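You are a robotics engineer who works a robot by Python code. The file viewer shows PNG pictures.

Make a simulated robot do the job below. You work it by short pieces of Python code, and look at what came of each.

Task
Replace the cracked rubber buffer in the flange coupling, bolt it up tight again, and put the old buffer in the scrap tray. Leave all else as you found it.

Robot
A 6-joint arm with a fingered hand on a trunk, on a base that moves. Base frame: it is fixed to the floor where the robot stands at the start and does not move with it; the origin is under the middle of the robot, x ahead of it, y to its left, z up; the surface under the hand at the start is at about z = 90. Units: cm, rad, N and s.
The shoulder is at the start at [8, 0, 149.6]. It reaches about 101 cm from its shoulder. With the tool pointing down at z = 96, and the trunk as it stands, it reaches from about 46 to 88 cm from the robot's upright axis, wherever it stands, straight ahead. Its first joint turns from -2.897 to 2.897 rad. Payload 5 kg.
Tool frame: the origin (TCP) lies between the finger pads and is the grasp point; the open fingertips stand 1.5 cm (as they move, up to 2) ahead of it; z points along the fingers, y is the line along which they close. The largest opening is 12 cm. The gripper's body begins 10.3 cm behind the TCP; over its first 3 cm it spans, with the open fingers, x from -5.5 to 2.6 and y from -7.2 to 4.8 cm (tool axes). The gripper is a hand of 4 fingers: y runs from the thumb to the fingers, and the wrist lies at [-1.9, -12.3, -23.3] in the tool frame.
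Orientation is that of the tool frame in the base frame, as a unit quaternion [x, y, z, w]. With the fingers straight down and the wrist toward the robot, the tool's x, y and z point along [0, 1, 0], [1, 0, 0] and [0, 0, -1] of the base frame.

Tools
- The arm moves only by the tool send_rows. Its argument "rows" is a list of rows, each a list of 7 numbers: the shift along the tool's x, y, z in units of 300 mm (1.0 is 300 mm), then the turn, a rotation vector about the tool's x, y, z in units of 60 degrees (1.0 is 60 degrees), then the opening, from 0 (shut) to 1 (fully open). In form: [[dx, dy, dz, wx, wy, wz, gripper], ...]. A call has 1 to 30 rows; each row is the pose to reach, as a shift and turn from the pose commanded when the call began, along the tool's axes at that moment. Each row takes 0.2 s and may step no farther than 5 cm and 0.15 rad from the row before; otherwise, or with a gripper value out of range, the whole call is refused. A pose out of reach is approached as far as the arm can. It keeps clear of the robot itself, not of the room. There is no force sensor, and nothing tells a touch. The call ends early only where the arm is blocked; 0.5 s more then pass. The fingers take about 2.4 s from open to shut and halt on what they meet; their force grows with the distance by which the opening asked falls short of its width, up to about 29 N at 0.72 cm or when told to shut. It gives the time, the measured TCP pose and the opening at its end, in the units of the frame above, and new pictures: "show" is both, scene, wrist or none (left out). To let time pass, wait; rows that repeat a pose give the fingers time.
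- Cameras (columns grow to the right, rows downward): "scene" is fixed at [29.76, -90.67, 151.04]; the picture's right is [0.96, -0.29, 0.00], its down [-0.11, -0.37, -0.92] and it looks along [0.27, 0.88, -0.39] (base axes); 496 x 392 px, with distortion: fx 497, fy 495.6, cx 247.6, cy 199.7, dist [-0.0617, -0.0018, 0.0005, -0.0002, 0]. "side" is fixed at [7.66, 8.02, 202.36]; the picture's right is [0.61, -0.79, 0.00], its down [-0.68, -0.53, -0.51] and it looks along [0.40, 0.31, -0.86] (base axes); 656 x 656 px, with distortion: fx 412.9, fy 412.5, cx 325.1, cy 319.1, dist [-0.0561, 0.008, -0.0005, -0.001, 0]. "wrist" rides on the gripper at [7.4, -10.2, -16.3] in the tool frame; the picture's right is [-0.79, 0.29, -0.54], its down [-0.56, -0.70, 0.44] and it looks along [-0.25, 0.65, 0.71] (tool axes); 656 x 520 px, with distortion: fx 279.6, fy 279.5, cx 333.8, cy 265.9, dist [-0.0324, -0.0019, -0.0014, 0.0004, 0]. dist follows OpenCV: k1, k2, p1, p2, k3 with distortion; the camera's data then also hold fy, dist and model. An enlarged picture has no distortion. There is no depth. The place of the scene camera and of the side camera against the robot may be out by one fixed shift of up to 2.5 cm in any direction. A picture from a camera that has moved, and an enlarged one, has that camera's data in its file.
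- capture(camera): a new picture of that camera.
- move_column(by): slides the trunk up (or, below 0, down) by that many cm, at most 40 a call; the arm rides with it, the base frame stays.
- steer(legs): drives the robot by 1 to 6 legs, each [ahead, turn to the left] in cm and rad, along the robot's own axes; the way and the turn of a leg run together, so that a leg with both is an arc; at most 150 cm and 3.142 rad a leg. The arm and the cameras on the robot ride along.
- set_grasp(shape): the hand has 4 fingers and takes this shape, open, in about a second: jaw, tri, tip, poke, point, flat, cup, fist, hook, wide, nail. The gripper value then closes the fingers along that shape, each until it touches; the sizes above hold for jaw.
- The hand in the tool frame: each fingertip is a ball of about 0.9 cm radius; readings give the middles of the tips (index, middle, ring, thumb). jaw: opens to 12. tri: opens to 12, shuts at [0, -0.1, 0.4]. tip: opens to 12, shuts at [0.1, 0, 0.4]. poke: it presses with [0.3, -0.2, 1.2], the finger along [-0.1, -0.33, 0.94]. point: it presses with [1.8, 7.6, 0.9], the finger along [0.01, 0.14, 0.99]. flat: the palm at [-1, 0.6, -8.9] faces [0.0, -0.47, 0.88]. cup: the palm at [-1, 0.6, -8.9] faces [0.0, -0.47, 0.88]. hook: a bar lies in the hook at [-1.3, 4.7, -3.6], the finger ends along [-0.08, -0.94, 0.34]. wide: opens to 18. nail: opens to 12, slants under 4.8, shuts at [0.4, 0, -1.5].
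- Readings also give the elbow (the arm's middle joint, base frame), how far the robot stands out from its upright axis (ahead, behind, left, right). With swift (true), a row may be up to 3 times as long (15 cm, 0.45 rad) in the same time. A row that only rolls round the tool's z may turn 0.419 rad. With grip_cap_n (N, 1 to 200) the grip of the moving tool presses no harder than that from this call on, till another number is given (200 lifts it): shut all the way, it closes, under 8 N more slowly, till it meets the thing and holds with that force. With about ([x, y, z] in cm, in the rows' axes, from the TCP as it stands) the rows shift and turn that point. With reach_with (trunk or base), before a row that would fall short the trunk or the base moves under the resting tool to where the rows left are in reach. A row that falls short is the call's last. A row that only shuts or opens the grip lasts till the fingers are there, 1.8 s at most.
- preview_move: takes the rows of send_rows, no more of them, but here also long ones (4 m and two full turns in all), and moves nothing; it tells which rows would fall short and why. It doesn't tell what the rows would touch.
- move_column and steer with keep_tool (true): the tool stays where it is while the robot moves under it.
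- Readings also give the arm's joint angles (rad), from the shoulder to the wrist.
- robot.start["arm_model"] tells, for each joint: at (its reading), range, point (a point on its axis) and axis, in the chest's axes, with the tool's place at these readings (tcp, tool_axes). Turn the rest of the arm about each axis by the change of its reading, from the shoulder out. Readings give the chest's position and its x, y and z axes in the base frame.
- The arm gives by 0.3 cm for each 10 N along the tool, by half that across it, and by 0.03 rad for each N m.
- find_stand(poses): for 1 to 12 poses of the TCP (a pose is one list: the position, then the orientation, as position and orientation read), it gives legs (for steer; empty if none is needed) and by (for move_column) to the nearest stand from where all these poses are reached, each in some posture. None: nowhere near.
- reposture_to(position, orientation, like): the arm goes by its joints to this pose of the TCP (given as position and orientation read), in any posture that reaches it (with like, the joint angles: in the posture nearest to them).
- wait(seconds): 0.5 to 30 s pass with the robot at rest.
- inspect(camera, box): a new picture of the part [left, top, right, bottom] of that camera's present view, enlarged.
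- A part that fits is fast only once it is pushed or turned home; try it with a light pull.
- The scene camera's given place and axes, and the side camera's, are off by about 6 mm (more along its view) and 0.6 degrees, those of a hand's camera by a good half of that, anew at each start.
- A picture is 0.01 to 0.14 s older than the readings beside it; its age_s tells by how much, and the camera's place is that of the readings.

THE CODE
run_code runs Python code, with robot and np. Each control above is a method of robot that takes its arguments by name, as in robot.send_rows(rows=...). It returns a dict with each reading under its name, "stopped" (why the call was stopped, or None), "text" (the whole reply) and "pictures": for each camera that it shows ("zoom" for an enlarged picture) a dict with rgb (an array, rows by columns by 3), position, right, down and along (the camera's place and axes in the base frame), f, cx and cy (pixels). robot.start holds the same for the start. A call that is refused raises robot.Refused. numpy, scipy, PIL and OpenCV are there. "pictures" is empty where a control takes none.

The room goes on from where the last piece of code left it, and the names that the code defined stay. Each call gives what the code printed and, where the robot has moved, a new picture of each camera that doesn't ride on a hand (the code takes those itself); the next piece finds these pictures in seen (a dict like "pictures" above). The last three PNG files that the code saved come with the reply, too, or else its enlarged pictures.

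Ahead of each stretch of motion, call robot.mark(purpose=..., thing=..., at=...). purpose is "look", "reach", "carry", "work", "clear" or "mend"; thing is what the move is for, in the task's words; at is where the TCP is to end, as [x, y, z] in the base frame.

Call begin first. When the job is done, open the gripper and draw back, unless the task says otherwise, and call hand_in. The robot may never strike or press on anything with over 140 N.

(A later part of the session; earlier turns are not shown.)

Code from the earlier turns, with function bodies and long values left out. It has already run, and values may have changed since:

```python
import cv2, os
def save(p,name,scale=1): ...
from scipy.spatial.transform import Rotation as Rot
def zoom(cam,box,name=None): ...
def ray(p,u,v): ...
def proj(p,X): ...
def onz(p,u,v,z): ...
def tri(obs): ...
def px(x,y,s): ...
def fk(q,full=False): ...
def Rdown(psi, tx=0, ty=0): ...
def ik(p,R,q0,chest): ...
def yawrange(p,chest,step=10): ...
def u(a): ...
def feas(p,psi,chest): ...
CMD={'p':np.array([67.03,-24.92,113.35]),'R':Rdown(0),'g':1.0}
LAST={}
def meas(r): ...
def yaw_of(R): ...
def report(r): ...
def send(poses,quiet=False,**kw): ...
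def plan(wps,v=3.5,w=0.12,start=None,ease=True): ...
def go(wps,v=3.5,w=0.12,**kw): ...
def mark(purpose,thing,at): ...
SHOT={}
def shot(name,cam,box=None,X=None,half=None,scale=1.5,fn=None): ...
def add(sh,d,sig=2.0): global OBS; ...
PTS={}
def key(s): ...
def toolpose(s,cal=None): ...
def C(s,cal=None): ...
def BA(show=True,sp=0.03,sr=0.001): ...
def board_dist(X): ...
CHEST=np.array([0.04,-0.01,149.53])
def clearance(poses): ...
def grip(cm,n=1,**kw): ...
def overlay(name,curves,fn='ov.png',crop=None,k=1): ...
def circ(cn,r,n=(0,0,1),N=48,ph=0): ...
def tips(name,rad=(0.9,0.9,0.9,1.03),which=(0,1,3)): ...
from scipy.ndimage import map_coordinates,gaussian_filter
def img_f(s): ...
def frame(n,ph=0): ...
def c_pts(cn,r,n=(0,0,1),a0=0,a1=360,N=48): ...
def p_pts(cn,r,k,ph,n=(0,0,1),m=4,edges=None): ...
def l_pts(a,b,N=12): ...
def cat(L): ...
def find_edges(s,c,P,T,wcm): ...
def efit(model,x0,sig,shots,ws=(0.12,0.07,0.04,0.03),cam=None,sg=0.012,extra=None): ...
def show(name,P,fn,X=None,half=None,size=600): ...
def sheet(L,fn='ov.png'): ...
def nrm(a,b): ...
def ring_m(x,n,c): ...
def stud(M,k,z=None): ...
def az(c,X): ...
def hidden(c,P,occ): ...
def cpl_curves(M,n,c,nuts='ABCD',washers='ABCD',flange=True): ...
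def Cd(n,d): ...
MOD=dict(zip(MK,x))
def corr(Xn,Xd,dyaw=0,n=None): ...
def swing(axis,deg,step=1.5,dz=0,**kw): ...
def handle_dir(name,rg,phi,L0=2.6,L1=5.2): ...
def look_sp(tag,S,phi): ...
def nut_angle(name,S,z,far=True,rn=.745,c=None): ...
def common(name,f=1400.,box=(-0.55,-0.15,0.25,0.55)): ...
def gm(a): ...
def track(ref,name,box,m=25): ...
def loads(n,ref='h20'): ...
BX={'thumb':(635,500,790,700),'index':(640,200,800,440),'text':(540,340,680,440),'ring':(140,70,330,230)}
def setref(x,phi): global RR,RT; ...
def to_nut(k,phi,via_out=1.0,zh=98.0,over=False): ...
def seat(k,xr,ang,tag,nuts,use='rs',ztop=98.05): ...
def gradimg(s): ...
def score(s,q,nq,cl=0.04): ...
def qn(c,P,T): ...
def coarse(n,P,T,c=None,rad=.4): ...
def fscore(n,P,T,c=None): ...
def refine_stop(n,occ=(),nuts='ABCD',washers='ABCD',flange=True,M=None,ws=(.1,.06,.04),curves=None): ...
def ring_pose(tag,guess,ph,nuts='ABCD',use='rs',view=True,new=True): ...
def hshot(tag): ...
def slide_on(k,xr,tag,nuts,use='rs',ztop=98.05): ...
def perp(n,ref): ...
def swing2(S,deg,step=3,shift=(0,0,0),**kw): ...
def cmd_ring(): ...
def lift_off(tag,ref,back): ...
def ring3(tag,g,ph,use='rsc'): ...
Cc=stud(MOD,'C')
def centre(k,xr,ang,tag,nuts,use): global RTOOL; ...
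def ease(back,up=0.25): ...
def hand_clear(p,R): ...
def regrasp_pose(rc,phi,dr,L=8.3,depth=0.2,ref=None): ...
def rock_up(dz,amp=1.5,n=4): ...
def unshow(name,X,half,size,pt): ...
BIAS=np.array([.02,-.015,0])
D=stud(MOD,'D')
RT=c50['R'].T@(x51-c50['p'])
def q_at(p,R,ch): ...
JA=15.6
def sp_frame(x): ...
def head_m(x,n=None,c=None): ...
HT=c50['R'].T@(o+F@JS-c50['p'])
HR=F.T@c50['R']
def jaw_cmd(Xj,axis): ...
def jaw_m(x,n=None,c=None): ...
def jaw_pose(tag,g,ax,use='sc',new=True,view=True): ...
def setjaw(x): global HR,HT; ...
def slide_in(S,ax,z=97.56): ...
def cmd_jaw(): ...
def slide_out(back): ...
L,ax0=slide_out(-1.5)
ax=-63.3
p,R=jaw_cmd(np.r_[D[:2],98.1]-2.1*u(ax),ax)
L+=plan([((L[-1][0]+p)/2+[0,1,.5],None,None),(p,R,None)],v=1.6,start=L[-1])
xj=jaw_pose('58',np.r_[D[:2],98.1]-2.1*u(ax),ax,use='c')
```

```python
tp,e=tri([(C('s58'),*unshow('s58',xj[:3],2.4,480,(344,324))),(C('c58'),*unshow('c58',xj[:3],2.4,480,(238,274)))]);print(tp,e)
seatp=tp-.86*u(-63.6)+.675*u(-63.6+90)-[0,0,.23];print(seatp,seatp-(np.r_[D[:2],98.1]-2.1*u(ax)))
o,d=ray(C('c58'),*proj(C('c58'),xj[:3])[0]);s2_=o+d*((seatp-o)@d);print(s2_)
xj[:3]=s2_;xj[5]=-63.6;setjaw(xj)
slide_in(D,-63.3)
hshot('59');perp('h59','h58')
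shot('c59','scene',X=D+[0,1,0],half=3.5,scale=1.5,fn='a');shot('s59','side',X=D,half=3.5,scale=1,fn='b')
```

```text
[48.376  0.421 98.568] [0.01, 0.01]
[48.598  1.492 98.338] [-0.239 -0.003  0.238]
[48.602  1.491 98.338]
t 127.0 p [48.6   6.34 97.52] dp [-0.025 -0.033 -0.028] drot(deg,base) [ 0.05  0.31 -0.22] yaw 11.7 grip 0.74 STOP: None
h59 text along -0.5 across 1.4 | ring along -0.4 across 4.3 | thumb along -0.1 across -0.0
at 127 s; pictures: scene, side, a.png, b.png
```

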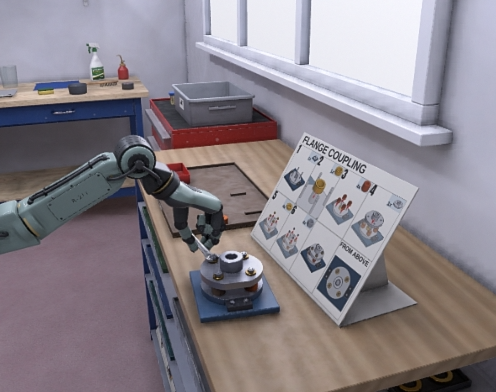

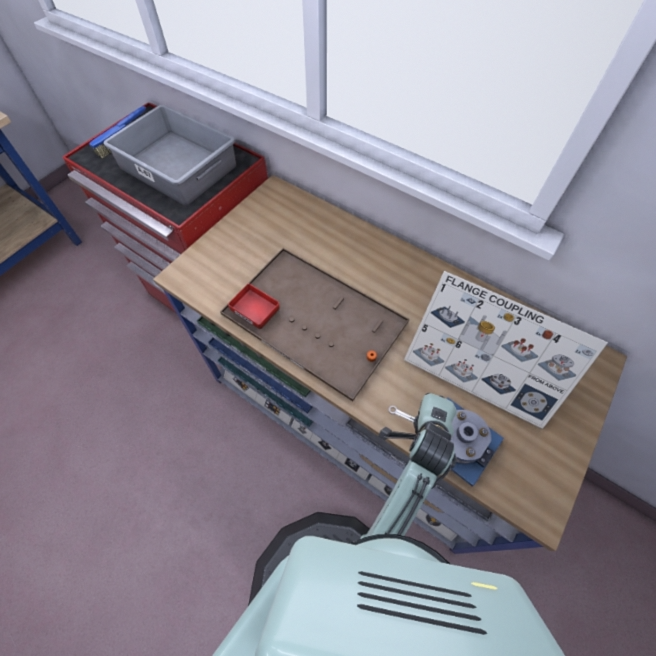

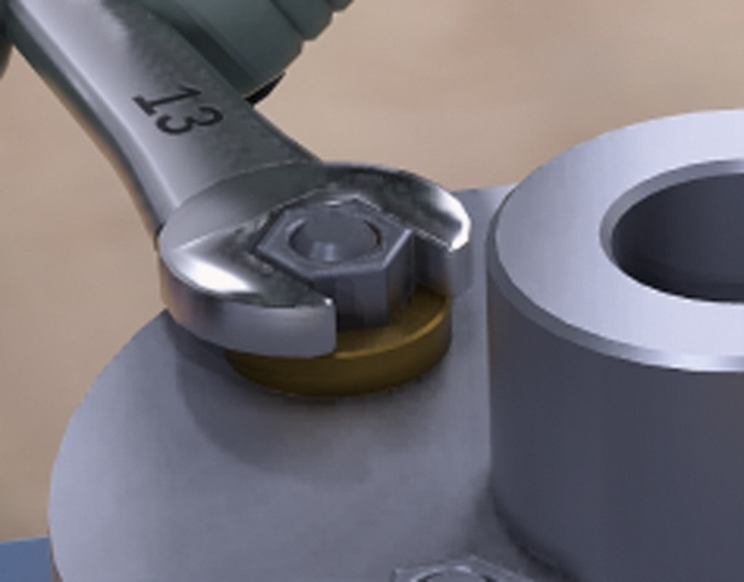

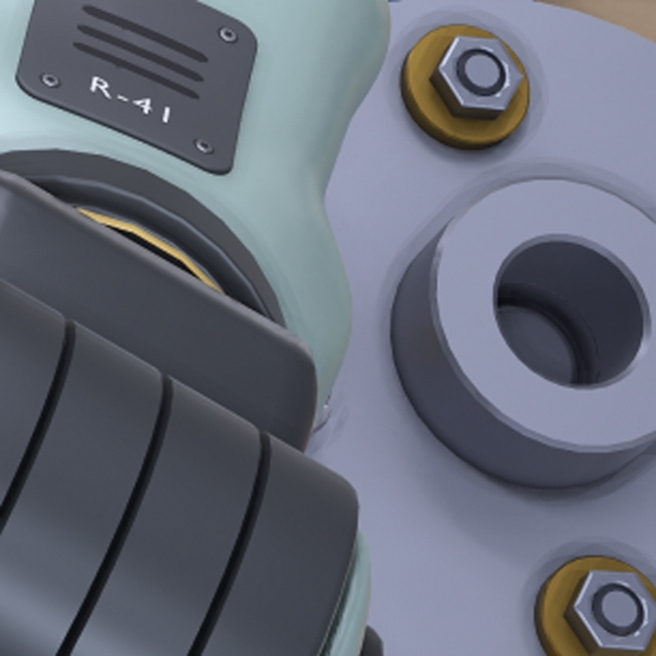

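```python
for d in(45,50,55,60):
    p,R=jaw_cmd(np.r_[D[:2],97.56]-2*u(-63.3+d),-63.3+d);q,e=q_at(p,R,CHEST);print(d,q[5].round(2),round(e,4))
r=swing2(cmd_jaw(),9,1.3);hshot('60');perp('h60','h58')
shot('c60','scene',X=D+[0,1,0],half=3.5,scale=1.5,fn='a');print(nut_angle('c60',D,97.8,far=False))
```

```text
45 -1.72 0.0
50 -1.79 0.0
55 -1.86 0.0
60 -1.92 0.0
t 128.7 p [47.53  6.02 97.5 ] dp [-0.052 -0.087 -0.048] drot(deg,base) [-0.11 -0.13  0.11] yaw 21.1 grip 0.63 STOP: None
h60 text along -0.6 across 1.3 | ring along 1.7 across 3.6 | thumb along 0.6 across -2.0
(0.0, 1.34)
at 129 s; pictures: scene, side, a.png
```

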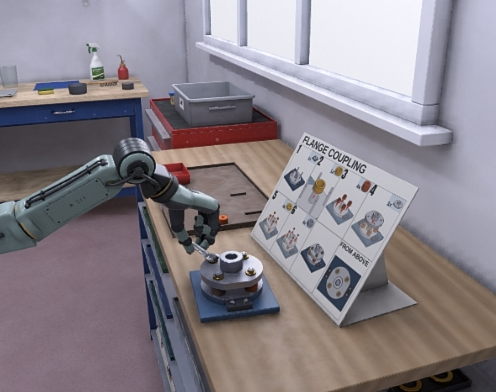

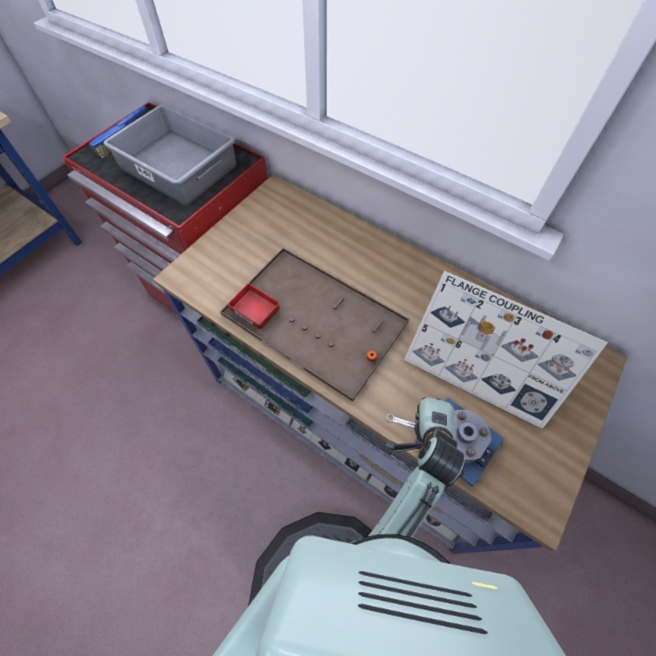

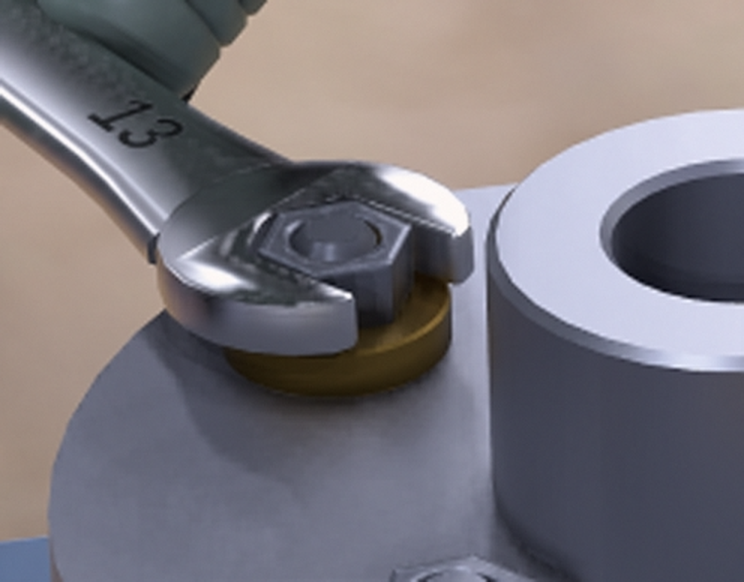

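```python
r=swing2(cmd_jaw(),16,2.3);hshot('61');perp('h61','h58')
shot('c61','scene',X=D+[0,1,0],half=3.5,scale=1.2,fn='a');print(nut_angle('c61',D,97.8,far=False),r['fingertips'])
d,q=track('h58','h61',BX['thumb']);assert np.linalg.norm(d)<8 and q>0
r=swing2(cmd_jaw(),37,3.3,shift=[-.03,.03,0]);hshot('62');perp('h62','h58')
shot('c62','scene',X=D+[-3,1,0],half=6,scale=1.8,fn='b');print(nut_angle('c62',D,97.8,far=False),r['fingertips'])
```

```text
t 130.4 p [45.97  5.13 97.36] dp [ 0.093 -0.116 -0.188] drot(deg,base) [-0.03 -0.01 -0.05] yaw 36.9 grip 0.63 STOP: None
h61 text along -0.2 across 1.3 | ring along 1.9 across 3.0 | thumb along 1.1 across -1.9
(18.5, 1.32) [[1.11, 1.16, 0.44], [-1.14, 1.22, 0.46], [-3.25, -0.51, -7.76], [0.02, -1.52, 0.29]]
t 133.0 p [43.35  1.73 97.39] dp [ 0.106 -0.056 -0.158] drot(deg,base) [ 0.21 -0.12 -0.13] yaw 73.8 grip 0.63 STOP: None
h62 text along -1.1 across 1.9 | ring along 2.2 across 4.4 | thumb along 1.5 across -1.8
(54.5, 1.31) [[1.11, 1.16, 0.44], [-1.1, 1.2, 0.45], [-3.25, -0.51, -7.76], [0.02, -1.65, 0.34]]
at 133 s; pictures: scene, side, a.png, b.png
```

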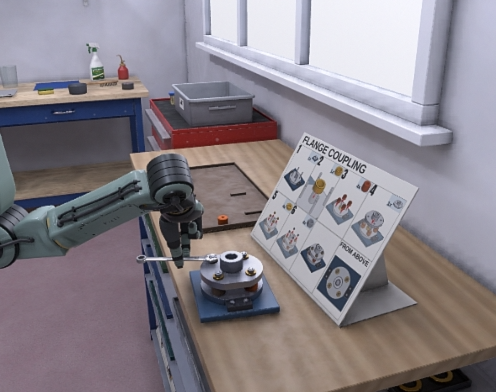

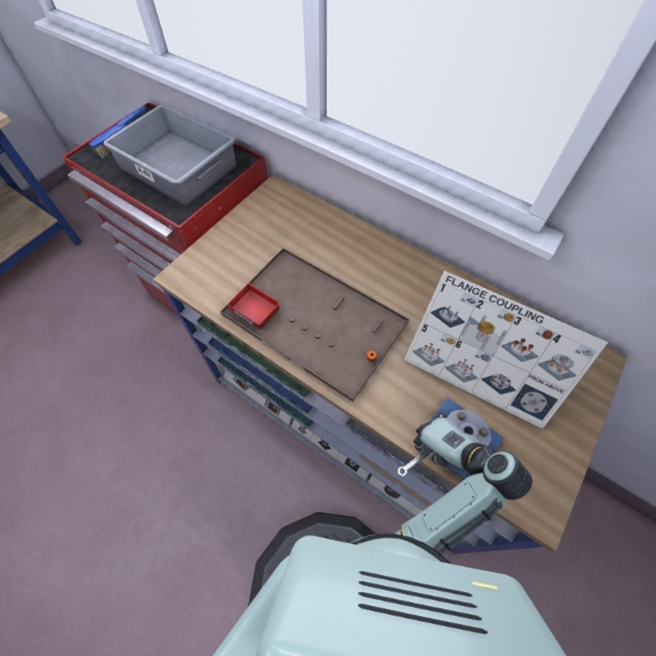

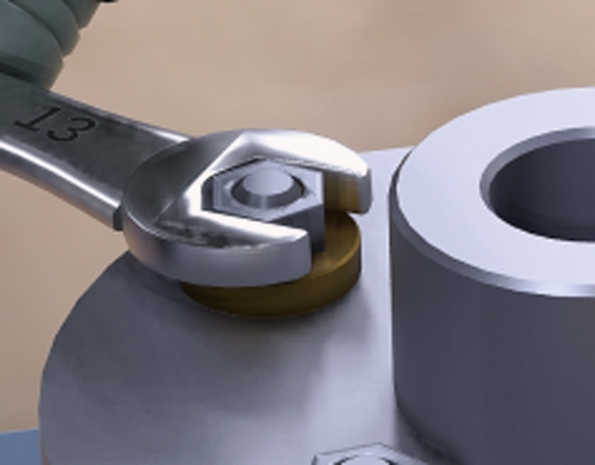

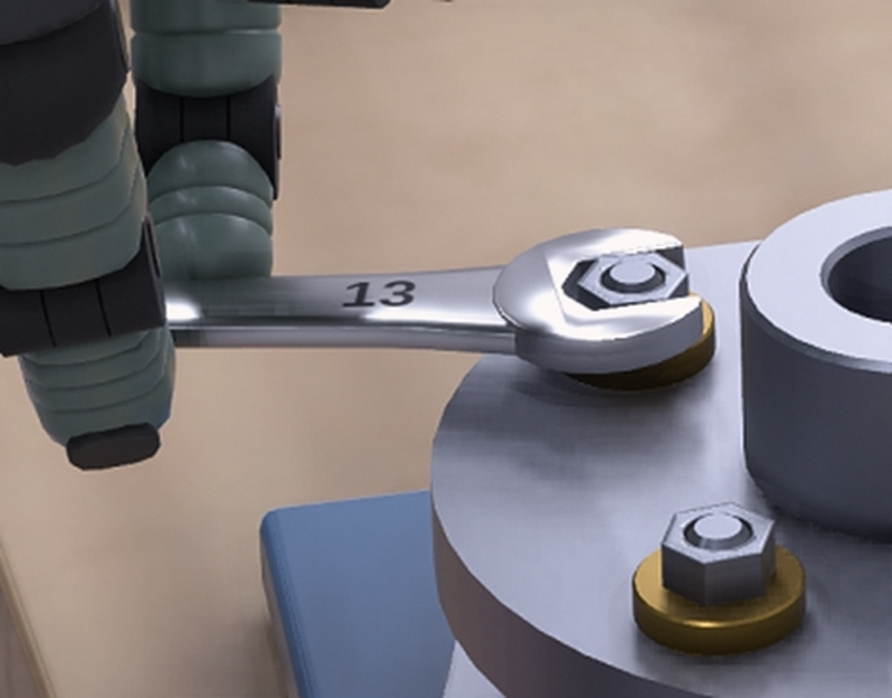

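```python
shot('t_sd','side',X=[51,32,91.5],half=11,fn='a');shot('t_sc','scene',X=[49,30,91.5],half=9,scale=2,fn='b')
```

```text
at 133 s; pictures: a.png, b.png
```

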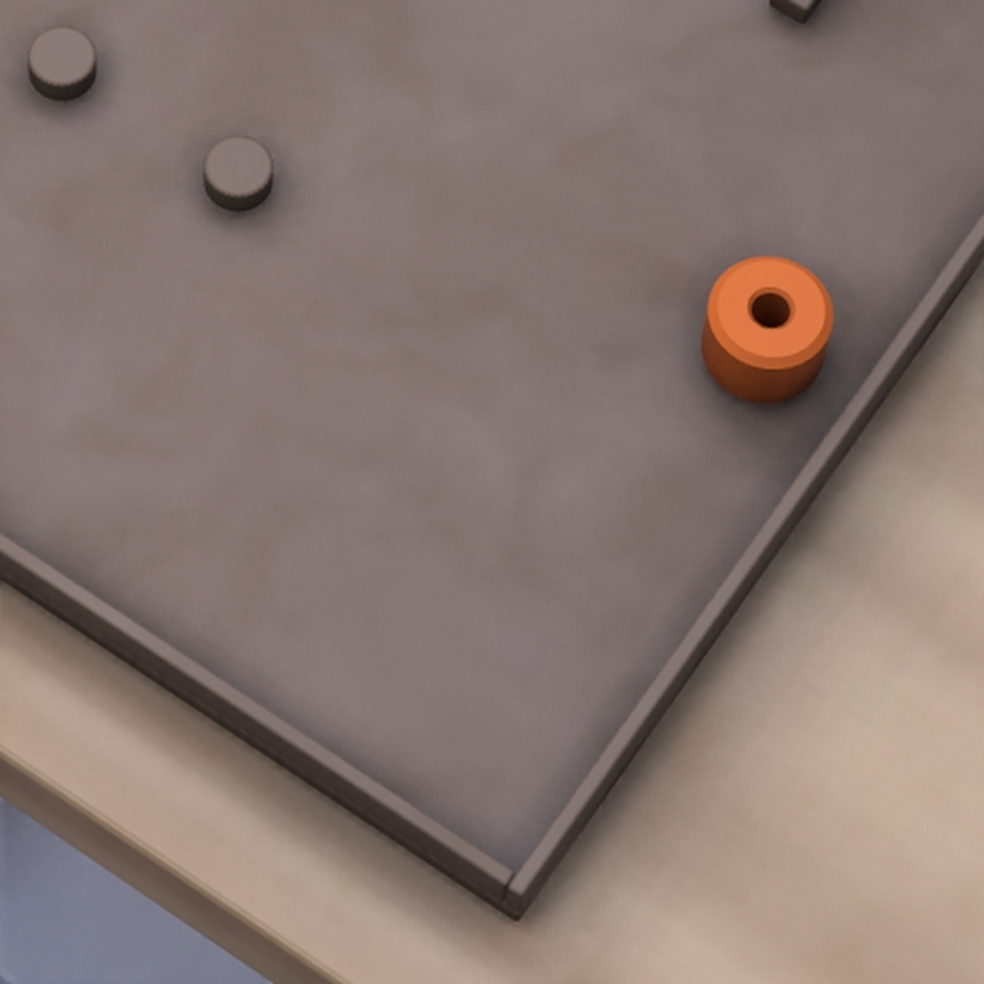

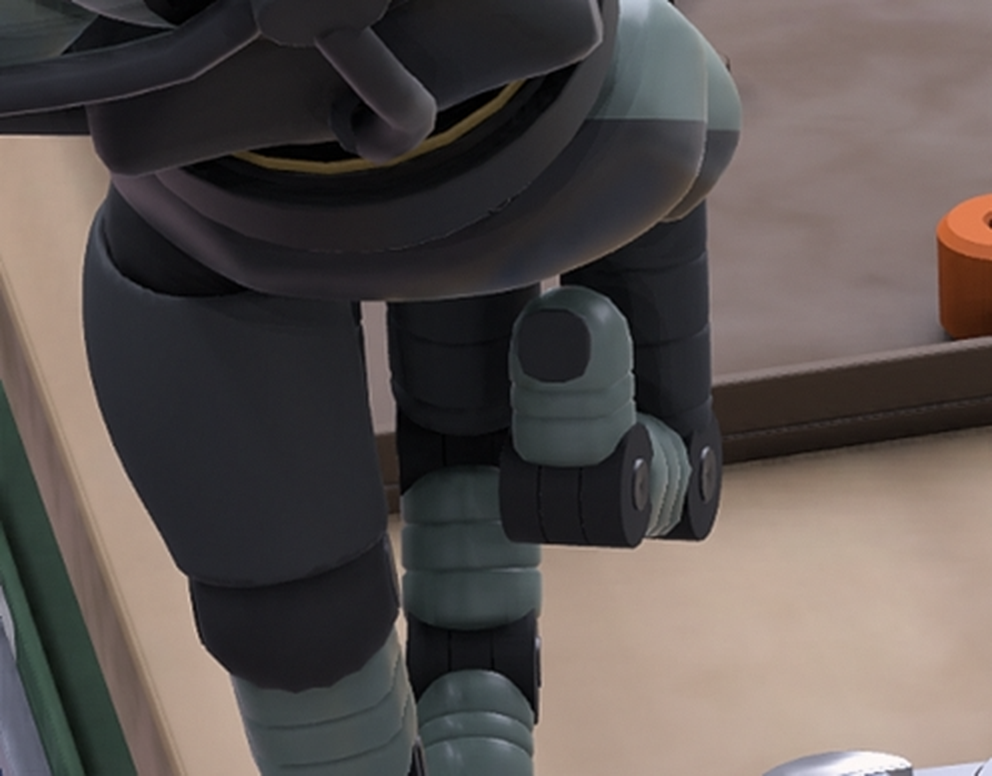

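```python
c=C('t_sd');zr=91.66
K0=onz(c,518,887,zr);K1=onz(c,0,546,zr);K2=onz(c,984,226,zr);print(K0,K1,K2,onz(c,771,309,PTS['buf'][2]),PTS['buf'],PTS['peg1'])
e1=(K1-K0)/np.linalg.norm(K1-K0);e2=(K2-K0)/np.linalg.norm(K2-K0)
al=np.radians(43);rgp=K0+14.2*np.cos(al)*e1;hp=K0+14.2*np.sin(al)*e2;phi=np.degrees(np.arctan2(*(hp-rgp)[1::-1]));print(rgp,hp,phi)
L,ax0=slide_out(-2)
Rn=Rot.from_rotvec(u(phi+90)*np.radians(.6)).as_matrix()@Rot.from_euler('z',phi,degrees=True).as_matrix()@HR
pn=rgp+[0,0,.845+.9]-Rn@RT;print(pn,yaw_of(Rn))
L+=plan([(L[-1][0]+[0,2,2.5],None,None),([45,20,99],Rdown(58,tx=-2.5),None),(pn+[0,-.5,2],Rn,None),(pn,Rn,None)],v=[1.6,3.2,3,1],start=L[-1])
clearance(L[::3]);mark('carry','spanner',pn)
r=send(L);hshot('63');perp('h63','h58')
shot('s63','side',X=(rgp+hp)/2,half=10,fn='a');shot('c63','scene',X=(rgp+hp)/2+[0,0,1],half=9,scale=2,fn='b');shot('w63','wrist',X=rgp+2*u(phi),half=6,scale=1.2,fn='c')
```

```text
[44.927 25.621 91.66 ] [44.449 39.248 91.66 ] [64.18  26.234 91.66 ] [58.99  28.712 92.788] [59.016 28.732 92.788] [55.303 40.783 91.39 ]
[44.563 36.    91.66 ] [54.606 25.93  91.66 ] -45.07757659931411
[50.559 30.373 93.079] 45.74290866628221
clear wrist/hand/cam [24.972 11.945 31.569] ik err 0.0 q end [-0.52   0.057  0.     1.835  0.176 -1.223 -0.286]
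t 137.3 p [50.43 30.3  93.01] dp [-0.129 -0.073 -0.069] drot(deg,base) [-0.07  0.37  0.08] yaw 45.8 grip 0.71 STOP: None
h63 text along 2.9 across 1.0 | ring along 2.0 across 2.2 | thumb along 2.5 across 0.0
at 137 s; pictures: scene, side, a.png, b.png, c.png
```

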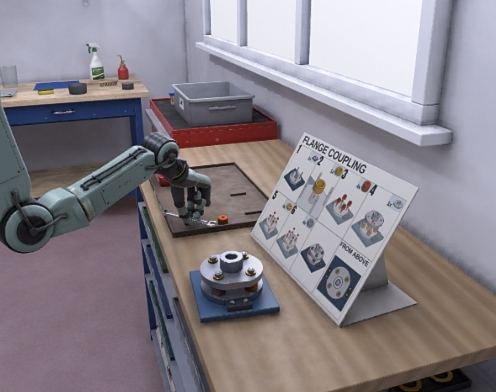

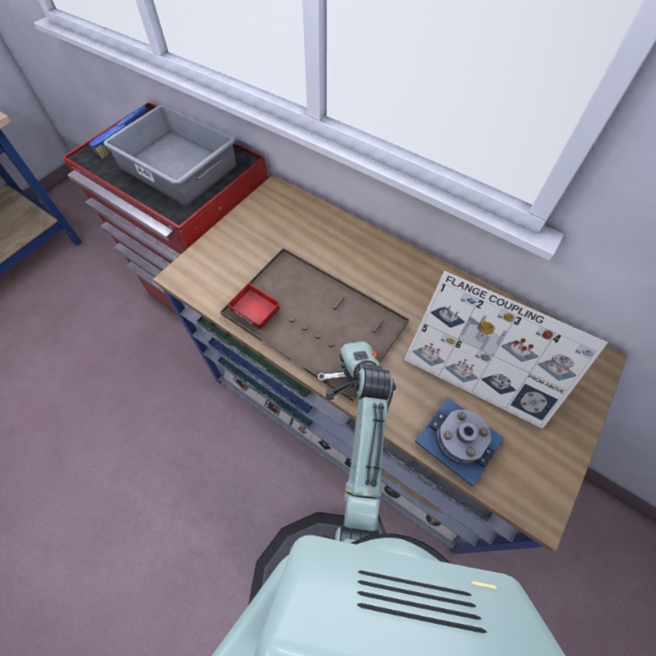

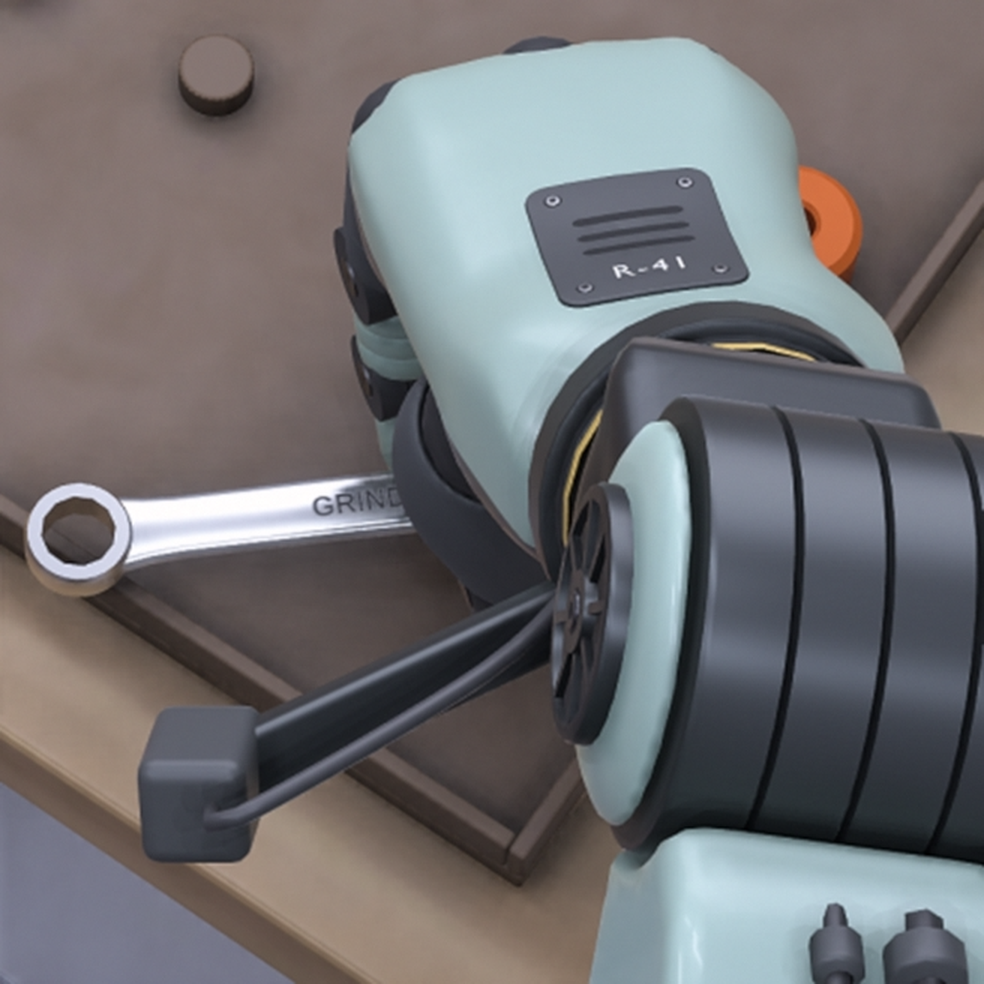

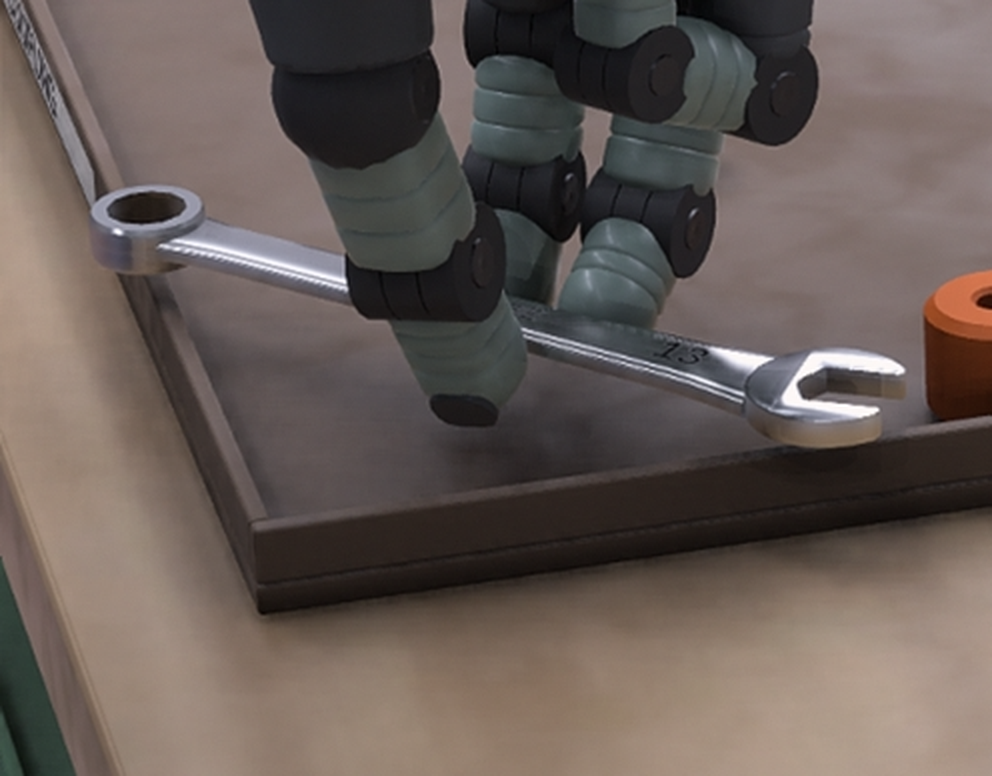

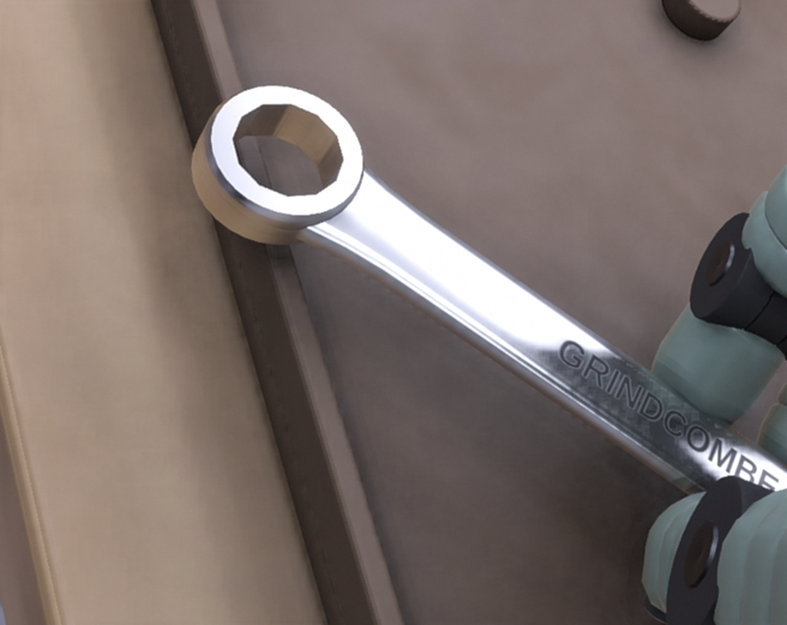

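```python
s,c,w=C('s63'),C('c63'),C('w63')
print('ring',*tri([(s,78,531),(c,147,208)]),*tri([(w,287,150),(c,147,208)]))
print('corner',*tri([(s,520,852),(c,261,523)]),'corner foot',*tri([(s,517,886),(c,262,613)]))
rg=tri([(s,78,531),(c,147,208)])[0]
for nm,a,l in(('throat',(795,389),0),('neck',(746,392),0)):
    o,d=ray(c,*a);n_=u(-45.3+90);t=((rg-o)@n_)/(d@n_);print(nm,o+t*d)
```

```text
ring [44.511 36.184 93.32 ] [0.01, 0.01] [44.496 36.176 93.314] [0.03, 0.03]
corner [44.9   25.591 91.804] [0.05, 0.05] corner foot [44.82  25.511 90.102] [0.02, 0.02]
throat [54.595 25.993 92.844]
neck [53.854 26.742 92.545]
at 137 s; pictures: none, as the robot has not moved
```

```python
p=CMD['p']+[0.06,-0.08,-0.62];mark('carry','spanner',p)
r=go([(p,None,None)],v=.25);SP_PARK=(CMD['p'].copy(),CMD['R'].copy())
mark('clear','spanner',p+[0,0,4])
r=send([(p,CMD['R'],g/12) for g in(1.0,1.3,1.7,2.3)]);print(r['fingertips'])
shot('c64','scene',X=(rgp+hp)/2+[0,0,1],half=9,scale=1.5,fn='a')
r=go([(p+[0,0,2.2],None,2.6),(p+[0,-1,4.5],None,None)],v=[1,1.6])
o=np.array([MOD['cx'],MOD['cy'],97.5])
shot('c65','scene',X=o,half=7.2,scale=2,fn='b');shot('s65','side',X=o,half=7.2,fn='t');shot('c65s','scene',X=(rgp+hp)/2+[0,0,1],half=9,scale=1.5,fn='c');os.remove('t.png')
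```

```text
t 138.5 p [50.53 30.24 92.43] dp [-0.089 -0.053 -0.029] drot(deg,base) [-0.07  0.37  0.08] yaw 45.8 grip 0.83 STOP: None
t 140.4 p [50.55 30.26 92.42] dp [-0.069 -0.033 -0.039] drot(deg,base) [-0.07  0.37  0.08] yaw 45.8 grip 2.33 STOP: None
[[1.2, 1.96, 0.4], [-1.09, 1.96, 0.49], [-3.32, -0.78, -6.64], [-0.05, -2.08, 0.29]]
t 141.9 p [50.53 29.2  96.85] dp [-0.089 -0.093 -0.109] drot(deg,base) [0.16 0.03 0.08] yaw 45.8 grip 2.56 STOP: None
at 142 s; pictures: scene, side, a.png, b.png, c.png
```

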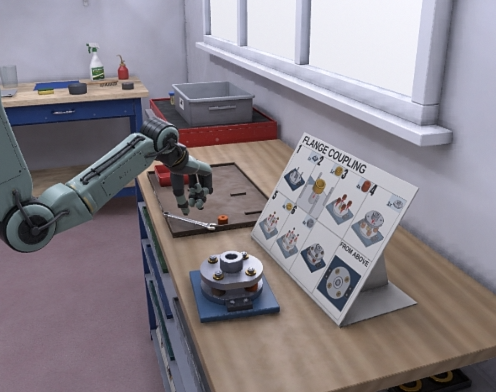

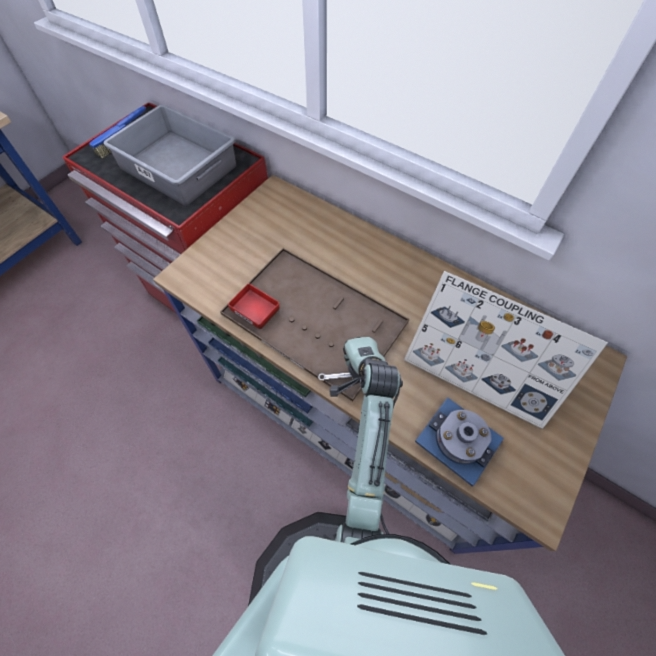

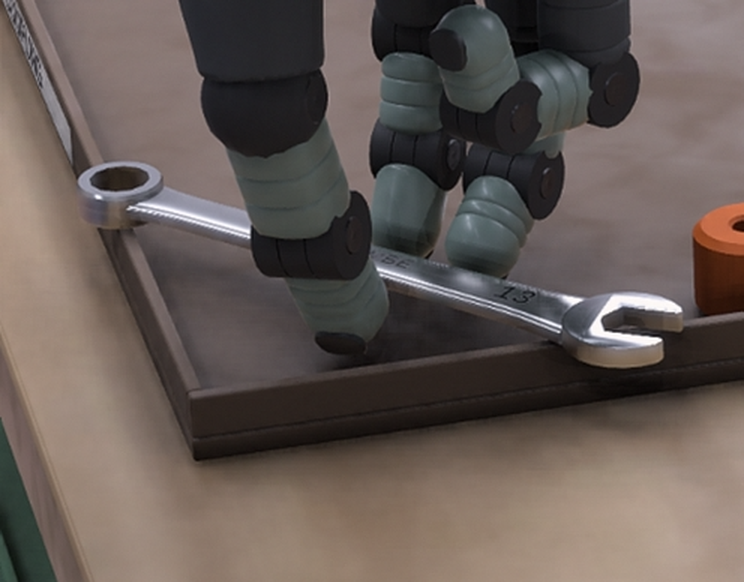

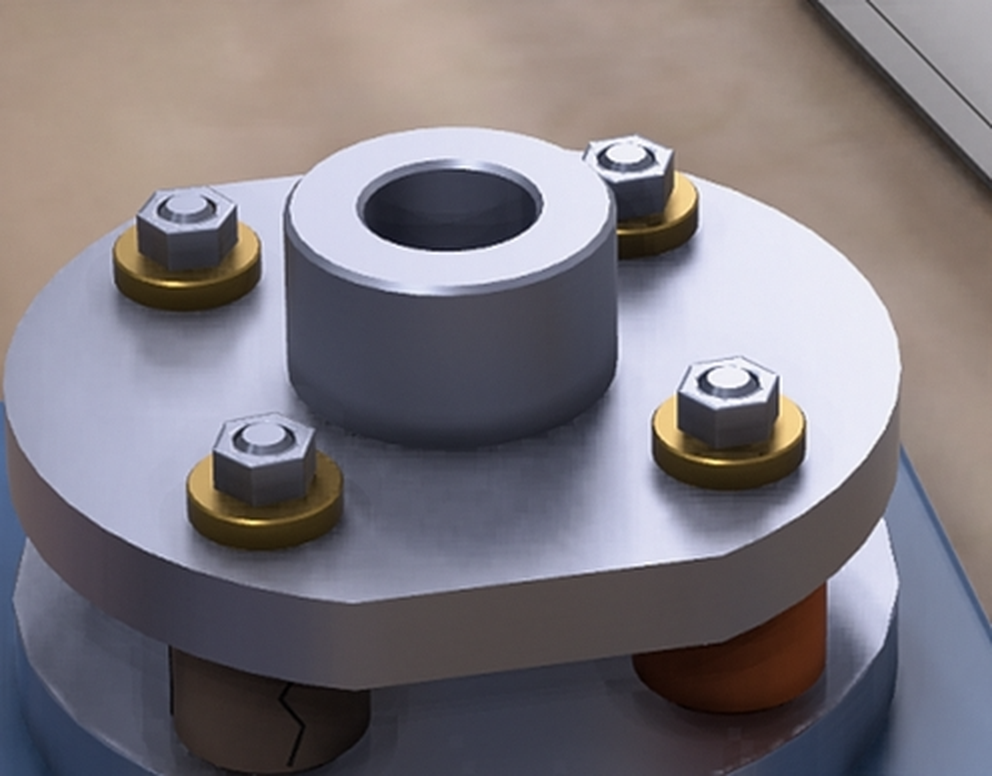

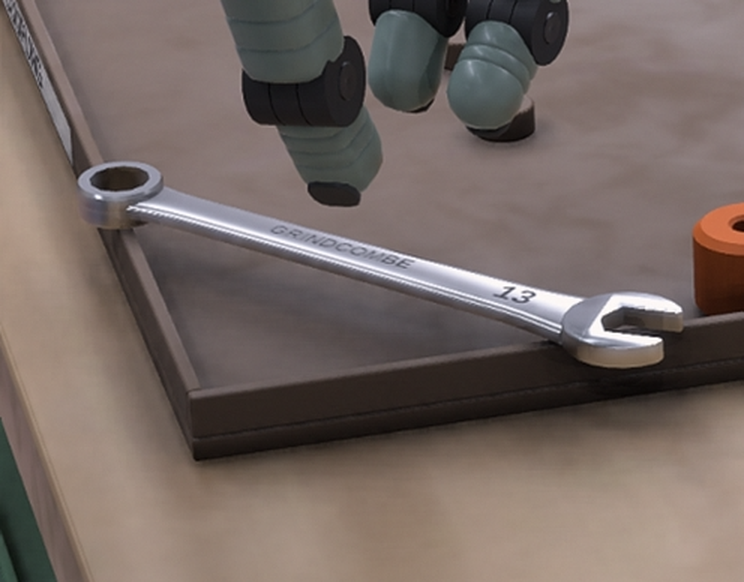

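```python
def nut_m(S,z,a,c,h=0.67):
    a0=az(c,np.r_[S[:2],z]);L=[p_pts(np.r_[S[:2],z-.02],.738,6,a,m=5)]
    near=[i for i in range(6) if np.cos(np.radians(a+30+60*i-a0))>.2]
    L.append(p_pts(np.r_[S[:2],z-h+.03],.745,6,a,m=4,edges=near))
    for i in range(6):
        if np.cos(np.radians(a+60*i-a0))>-.1:
            v=S[:2]+.748*u(a+60*i)[:2];L.append(l_pts(np.r_[v,z-.12],np.r_[v,z-h+.12],4))
    return cat(L)
def nut_fit(names,S,z0,dz=.15,a0=None,da=30,view=None):
    S=np.array(S);zs=np.arange(z0-dz,z0+dz+.001,.0125);as_=np.arange(0,60,1.5) if a0 is None else np.arange(a0-da,a0+da,1.5)
    sc=np.zeros((len(zs),len(as_)))
    for n in names:
        c=C(n);s=SHOT[n]
        for j,a in enumerate(as_):
            P,T=nut_m(S,z0,a,c);q,nq=qn(c,P,T);dq=(proj(c,P+[0,0,.1])-q)*10
            sc[:,j]+=score(s,q[None]+(zs-z0)[:,None,None]*dq[None],nq,cl=.05)/len(names)
    sm=gaussian_filter(sc,1,mode=['nearest','wrap' if a0 is None else 'nearest']);i,j=np.unravel_index(sm.argmax(),sm.shape)
    w=np.clip(sm[max(0,i-3):i+4,j]-sm[i,j]*.9,0,None);z=(w*zs[max(0,i-3):i+4]).sum()/w.sum()
    if view is not None: view+= [show(n,nut_m(S,z,as_[j],C(n))[0],None,X=np.r_[S[:2],z-.3],half=1.5,size=330) for n in names]
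    return round(float(z),3),round(float(as_[j]%60),1),round(float(sm[i,j]),2)
V=[]
for k in 'ABCD':
    print(k,'start',nut_fit(['sc0'],stud(MOD,k),97.85),'now',nut_fit(['c65'],stud(MOD,k),97.85,view=V),nut_fit(['s65'],stud(MOD,k),97.85,dz=.03))
sheet(V)
```

```text
A start (97.833, 55.5, 0.7) now (97.847, 1.5, 0.7) (97.852, 1.5, 0.82)
B start (97.853, 57.0, 0.71) now (97.865, 0.0, 0.71) (97.845, 58.5, 0.81)
C start (97.812, 58.5, 0.66) now (97.835, 1.5, 0.63) (97.845, 0.0, 0.87)
D start (97.832, 52.5, 0.75) now (97.845, 52.5, 0.75) (97.851, 54.0, 0.86)
at 142 s; pictures: ov.png
```

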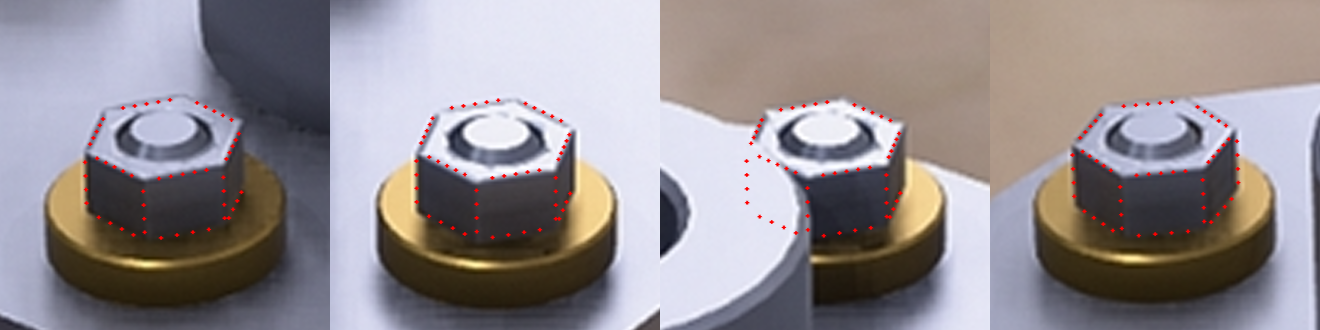

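```python
mark('reach','nut',[D[0],D[1],101])
r=robot.move_column(by=4.5);LAST['r']=r;CMD['p']=CMD['p']+[0,0,4.5];CHEST=np.array(r['chest position']);report(r);print(CHEST)
r=robot.set_grasp(shape='tip');LAST['r']=r;CMD['g']=1.0;print(r['fingertips'])
r=go([([50,10,102.5],43,4),([D[0],D[1],100.6],41.5,1.9)],v=[3,2]);print(r['fingertips'])
shot('w66','wrist',X=D+[1,-1,0],half=7,fn='a');shot('c66','scene',X=D+[1,0,2],half=7,scale=2,fn='b');shot('s66','side',X=D+[0,0,2],half=6,scale=1,fn='c')
```

```text
t 143.0 p [ 50.54  29.27 101.43] dp [-0.079 -0.023 -0.029] drot(deg,base) [-0.05  0.12  0.08] yaw 45.8 grip 2.56 STOP: None
[ -0.06   0.01 154.04]
[[0.07, 6.5, 0.47], [-1.23, -0.36, -5.03], [-3.32, -0.78, -6.64], [0.06, -6.93, 0.18]]
t 147.5 p [ 49.75  -0.44 100.47] dp [-0.031 -0.059 -0.13 ] drot(deg,base) [ 0.09  0.21 -0.07] yaw 41.4 grip 2.01 STOP: None
[[0.15, 1.8, 0.49], [-1.16, -0.39, -5.58], [-3.26, -0.86, -6.67], [0.05, -1.99, 0.32]]
at 147 s; pictures: scene, side, a.png, b.png, c.png
```

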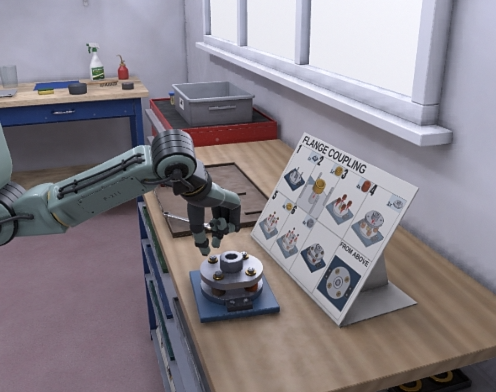

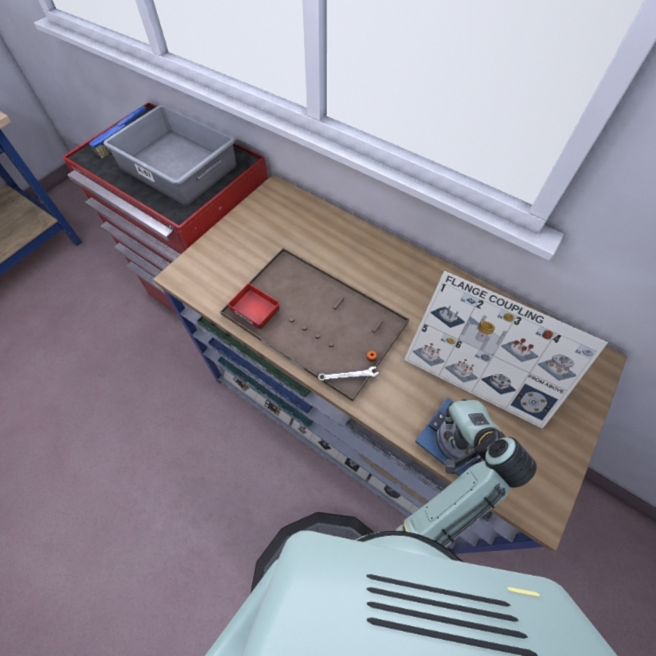

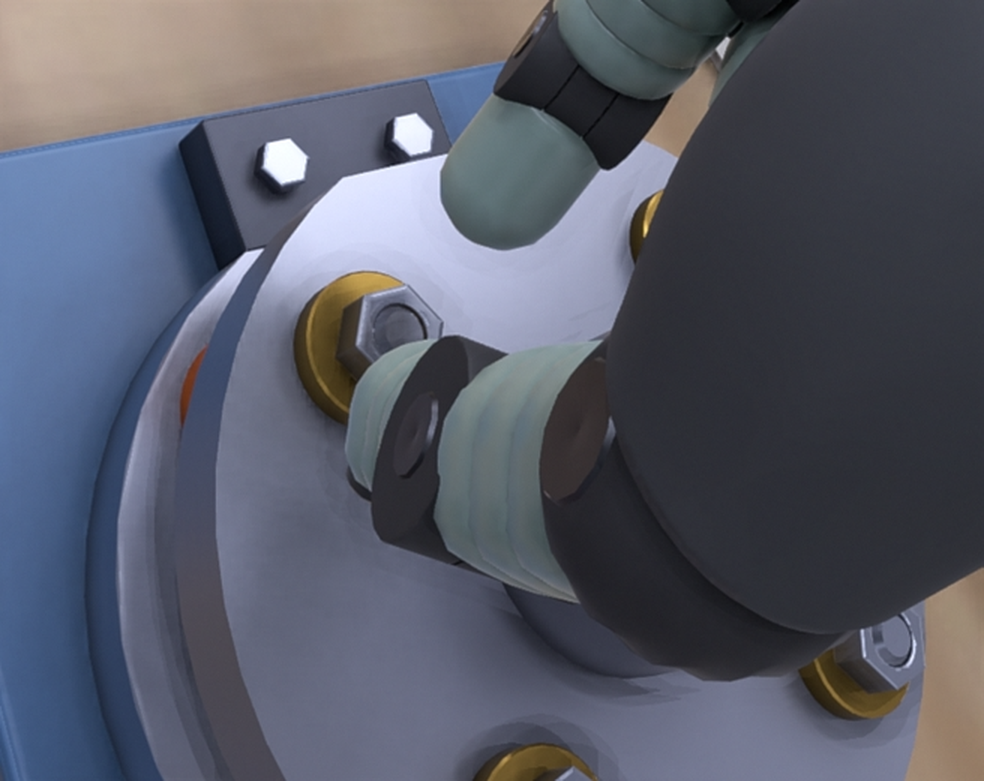

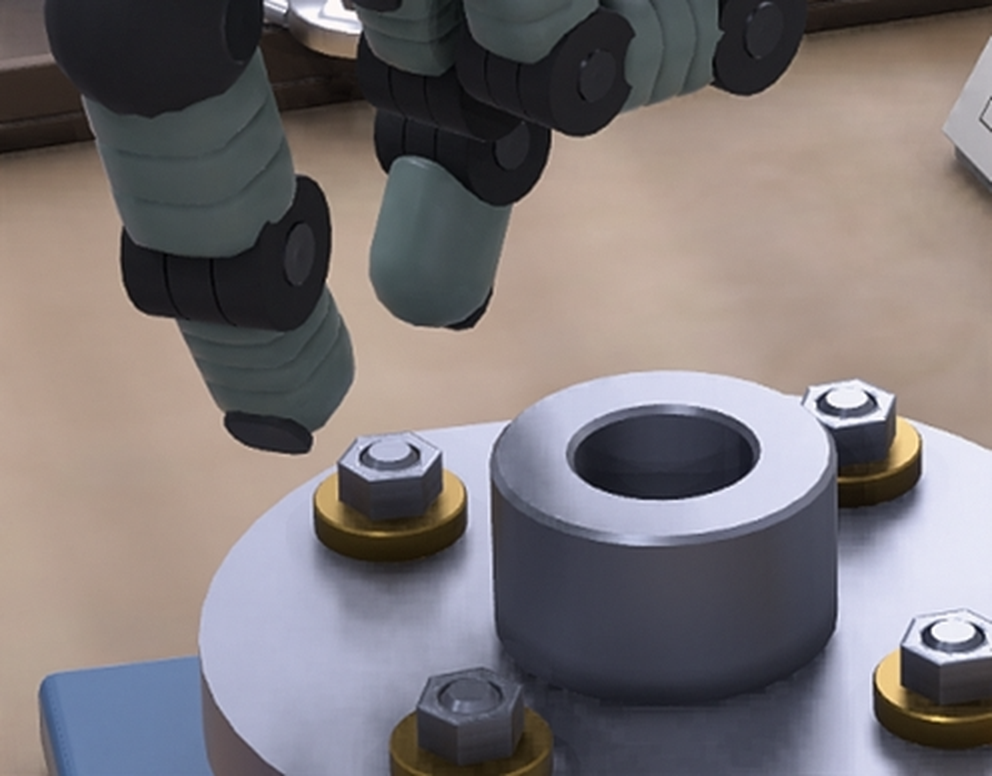

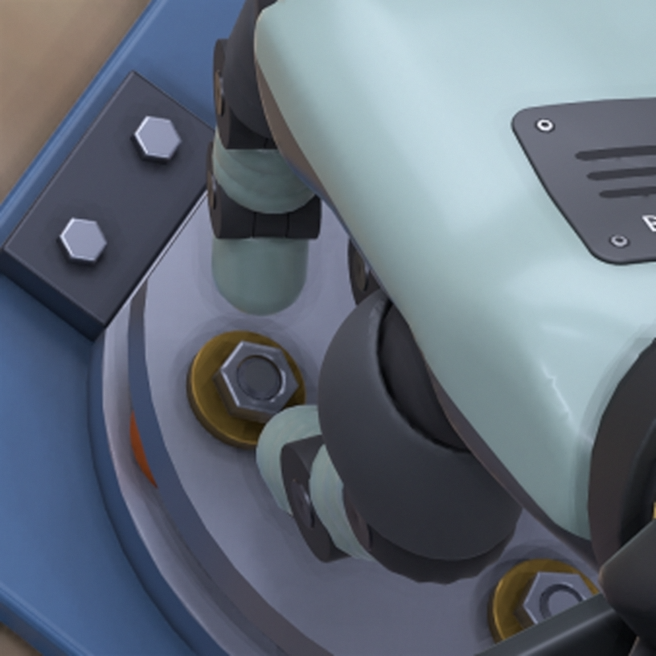

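```python
def sph_arc(X,r,c,a0,a1,N=16):
    """silhouette arc of a ball; angles in the picture, 0 = right, 90 = down"""
    t=np.radians(np.linspace(a0,a1,N));v=X-c['position'];v=v/np.linalg.norm(v);a=c['right']-v*(v@c['right']);a/=np.linalg.norm(a);b=np.cross(v,a)
    return X+r*(np.outer(np.cos(t),a)+np.outer(np.sin(t),b)),-np.outer(np.sin(t),a)+np.outer(np.cos(t),b)
gi,e=tri([(C('c66'),433,268),(C('s66'),260,268)]);gt,e2=tri([(C('c66'),283,362),(C('s66'),311,458)]);print(gi,e,gt,e2)
ARC={('i','c66'):(85,195),('i','s66'):(0,180),('t','c66'):(-15,60),('t','s66'):(150,275)}
xi,_=efit(lambda x,n,c:sph_arc(x[:3],x[3],c,*ARC['i',n]),[*gi,.87],[.1,.1,.1,.03],['c66','s66'],ws=(.1,.05,.03))
xt,_=efit(lambda x,n,c:sph_arc(x[:3],x[3],c,*ARC['t',n]),[*gt,.98],[.1,.1,.1,.03],['c66','s66'],ws=(.1,.05,.03))
print(xi,xt);print('in commanded tool frame: index',CMD['R'].T@(xi[:3]-CMD['p']),'thumb',CMD['R'].T@(xt[:3]-CMD['p']))
sheet([show(n,np.concatenate([sph_arc(x[:3],x[3],C(n),0,360,30)[0] for x in(xi,xt)]),None,size=500) for n in('c66','s66')])
```

```text
[ 50.756   0.783 100.111] [0.01, 0.01] [ 48.058  -1.677 100.326] [0.0, 0.0]
[ 50.721   0.81  100.141   0.867] [ 48.065  -1.673 100.291   0.965]
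in commanded tool frame: index [0.269 1.493 0.459] thumb [ 0.169 -2.142  0.309]
at 147 s; pictures: ov.png
```

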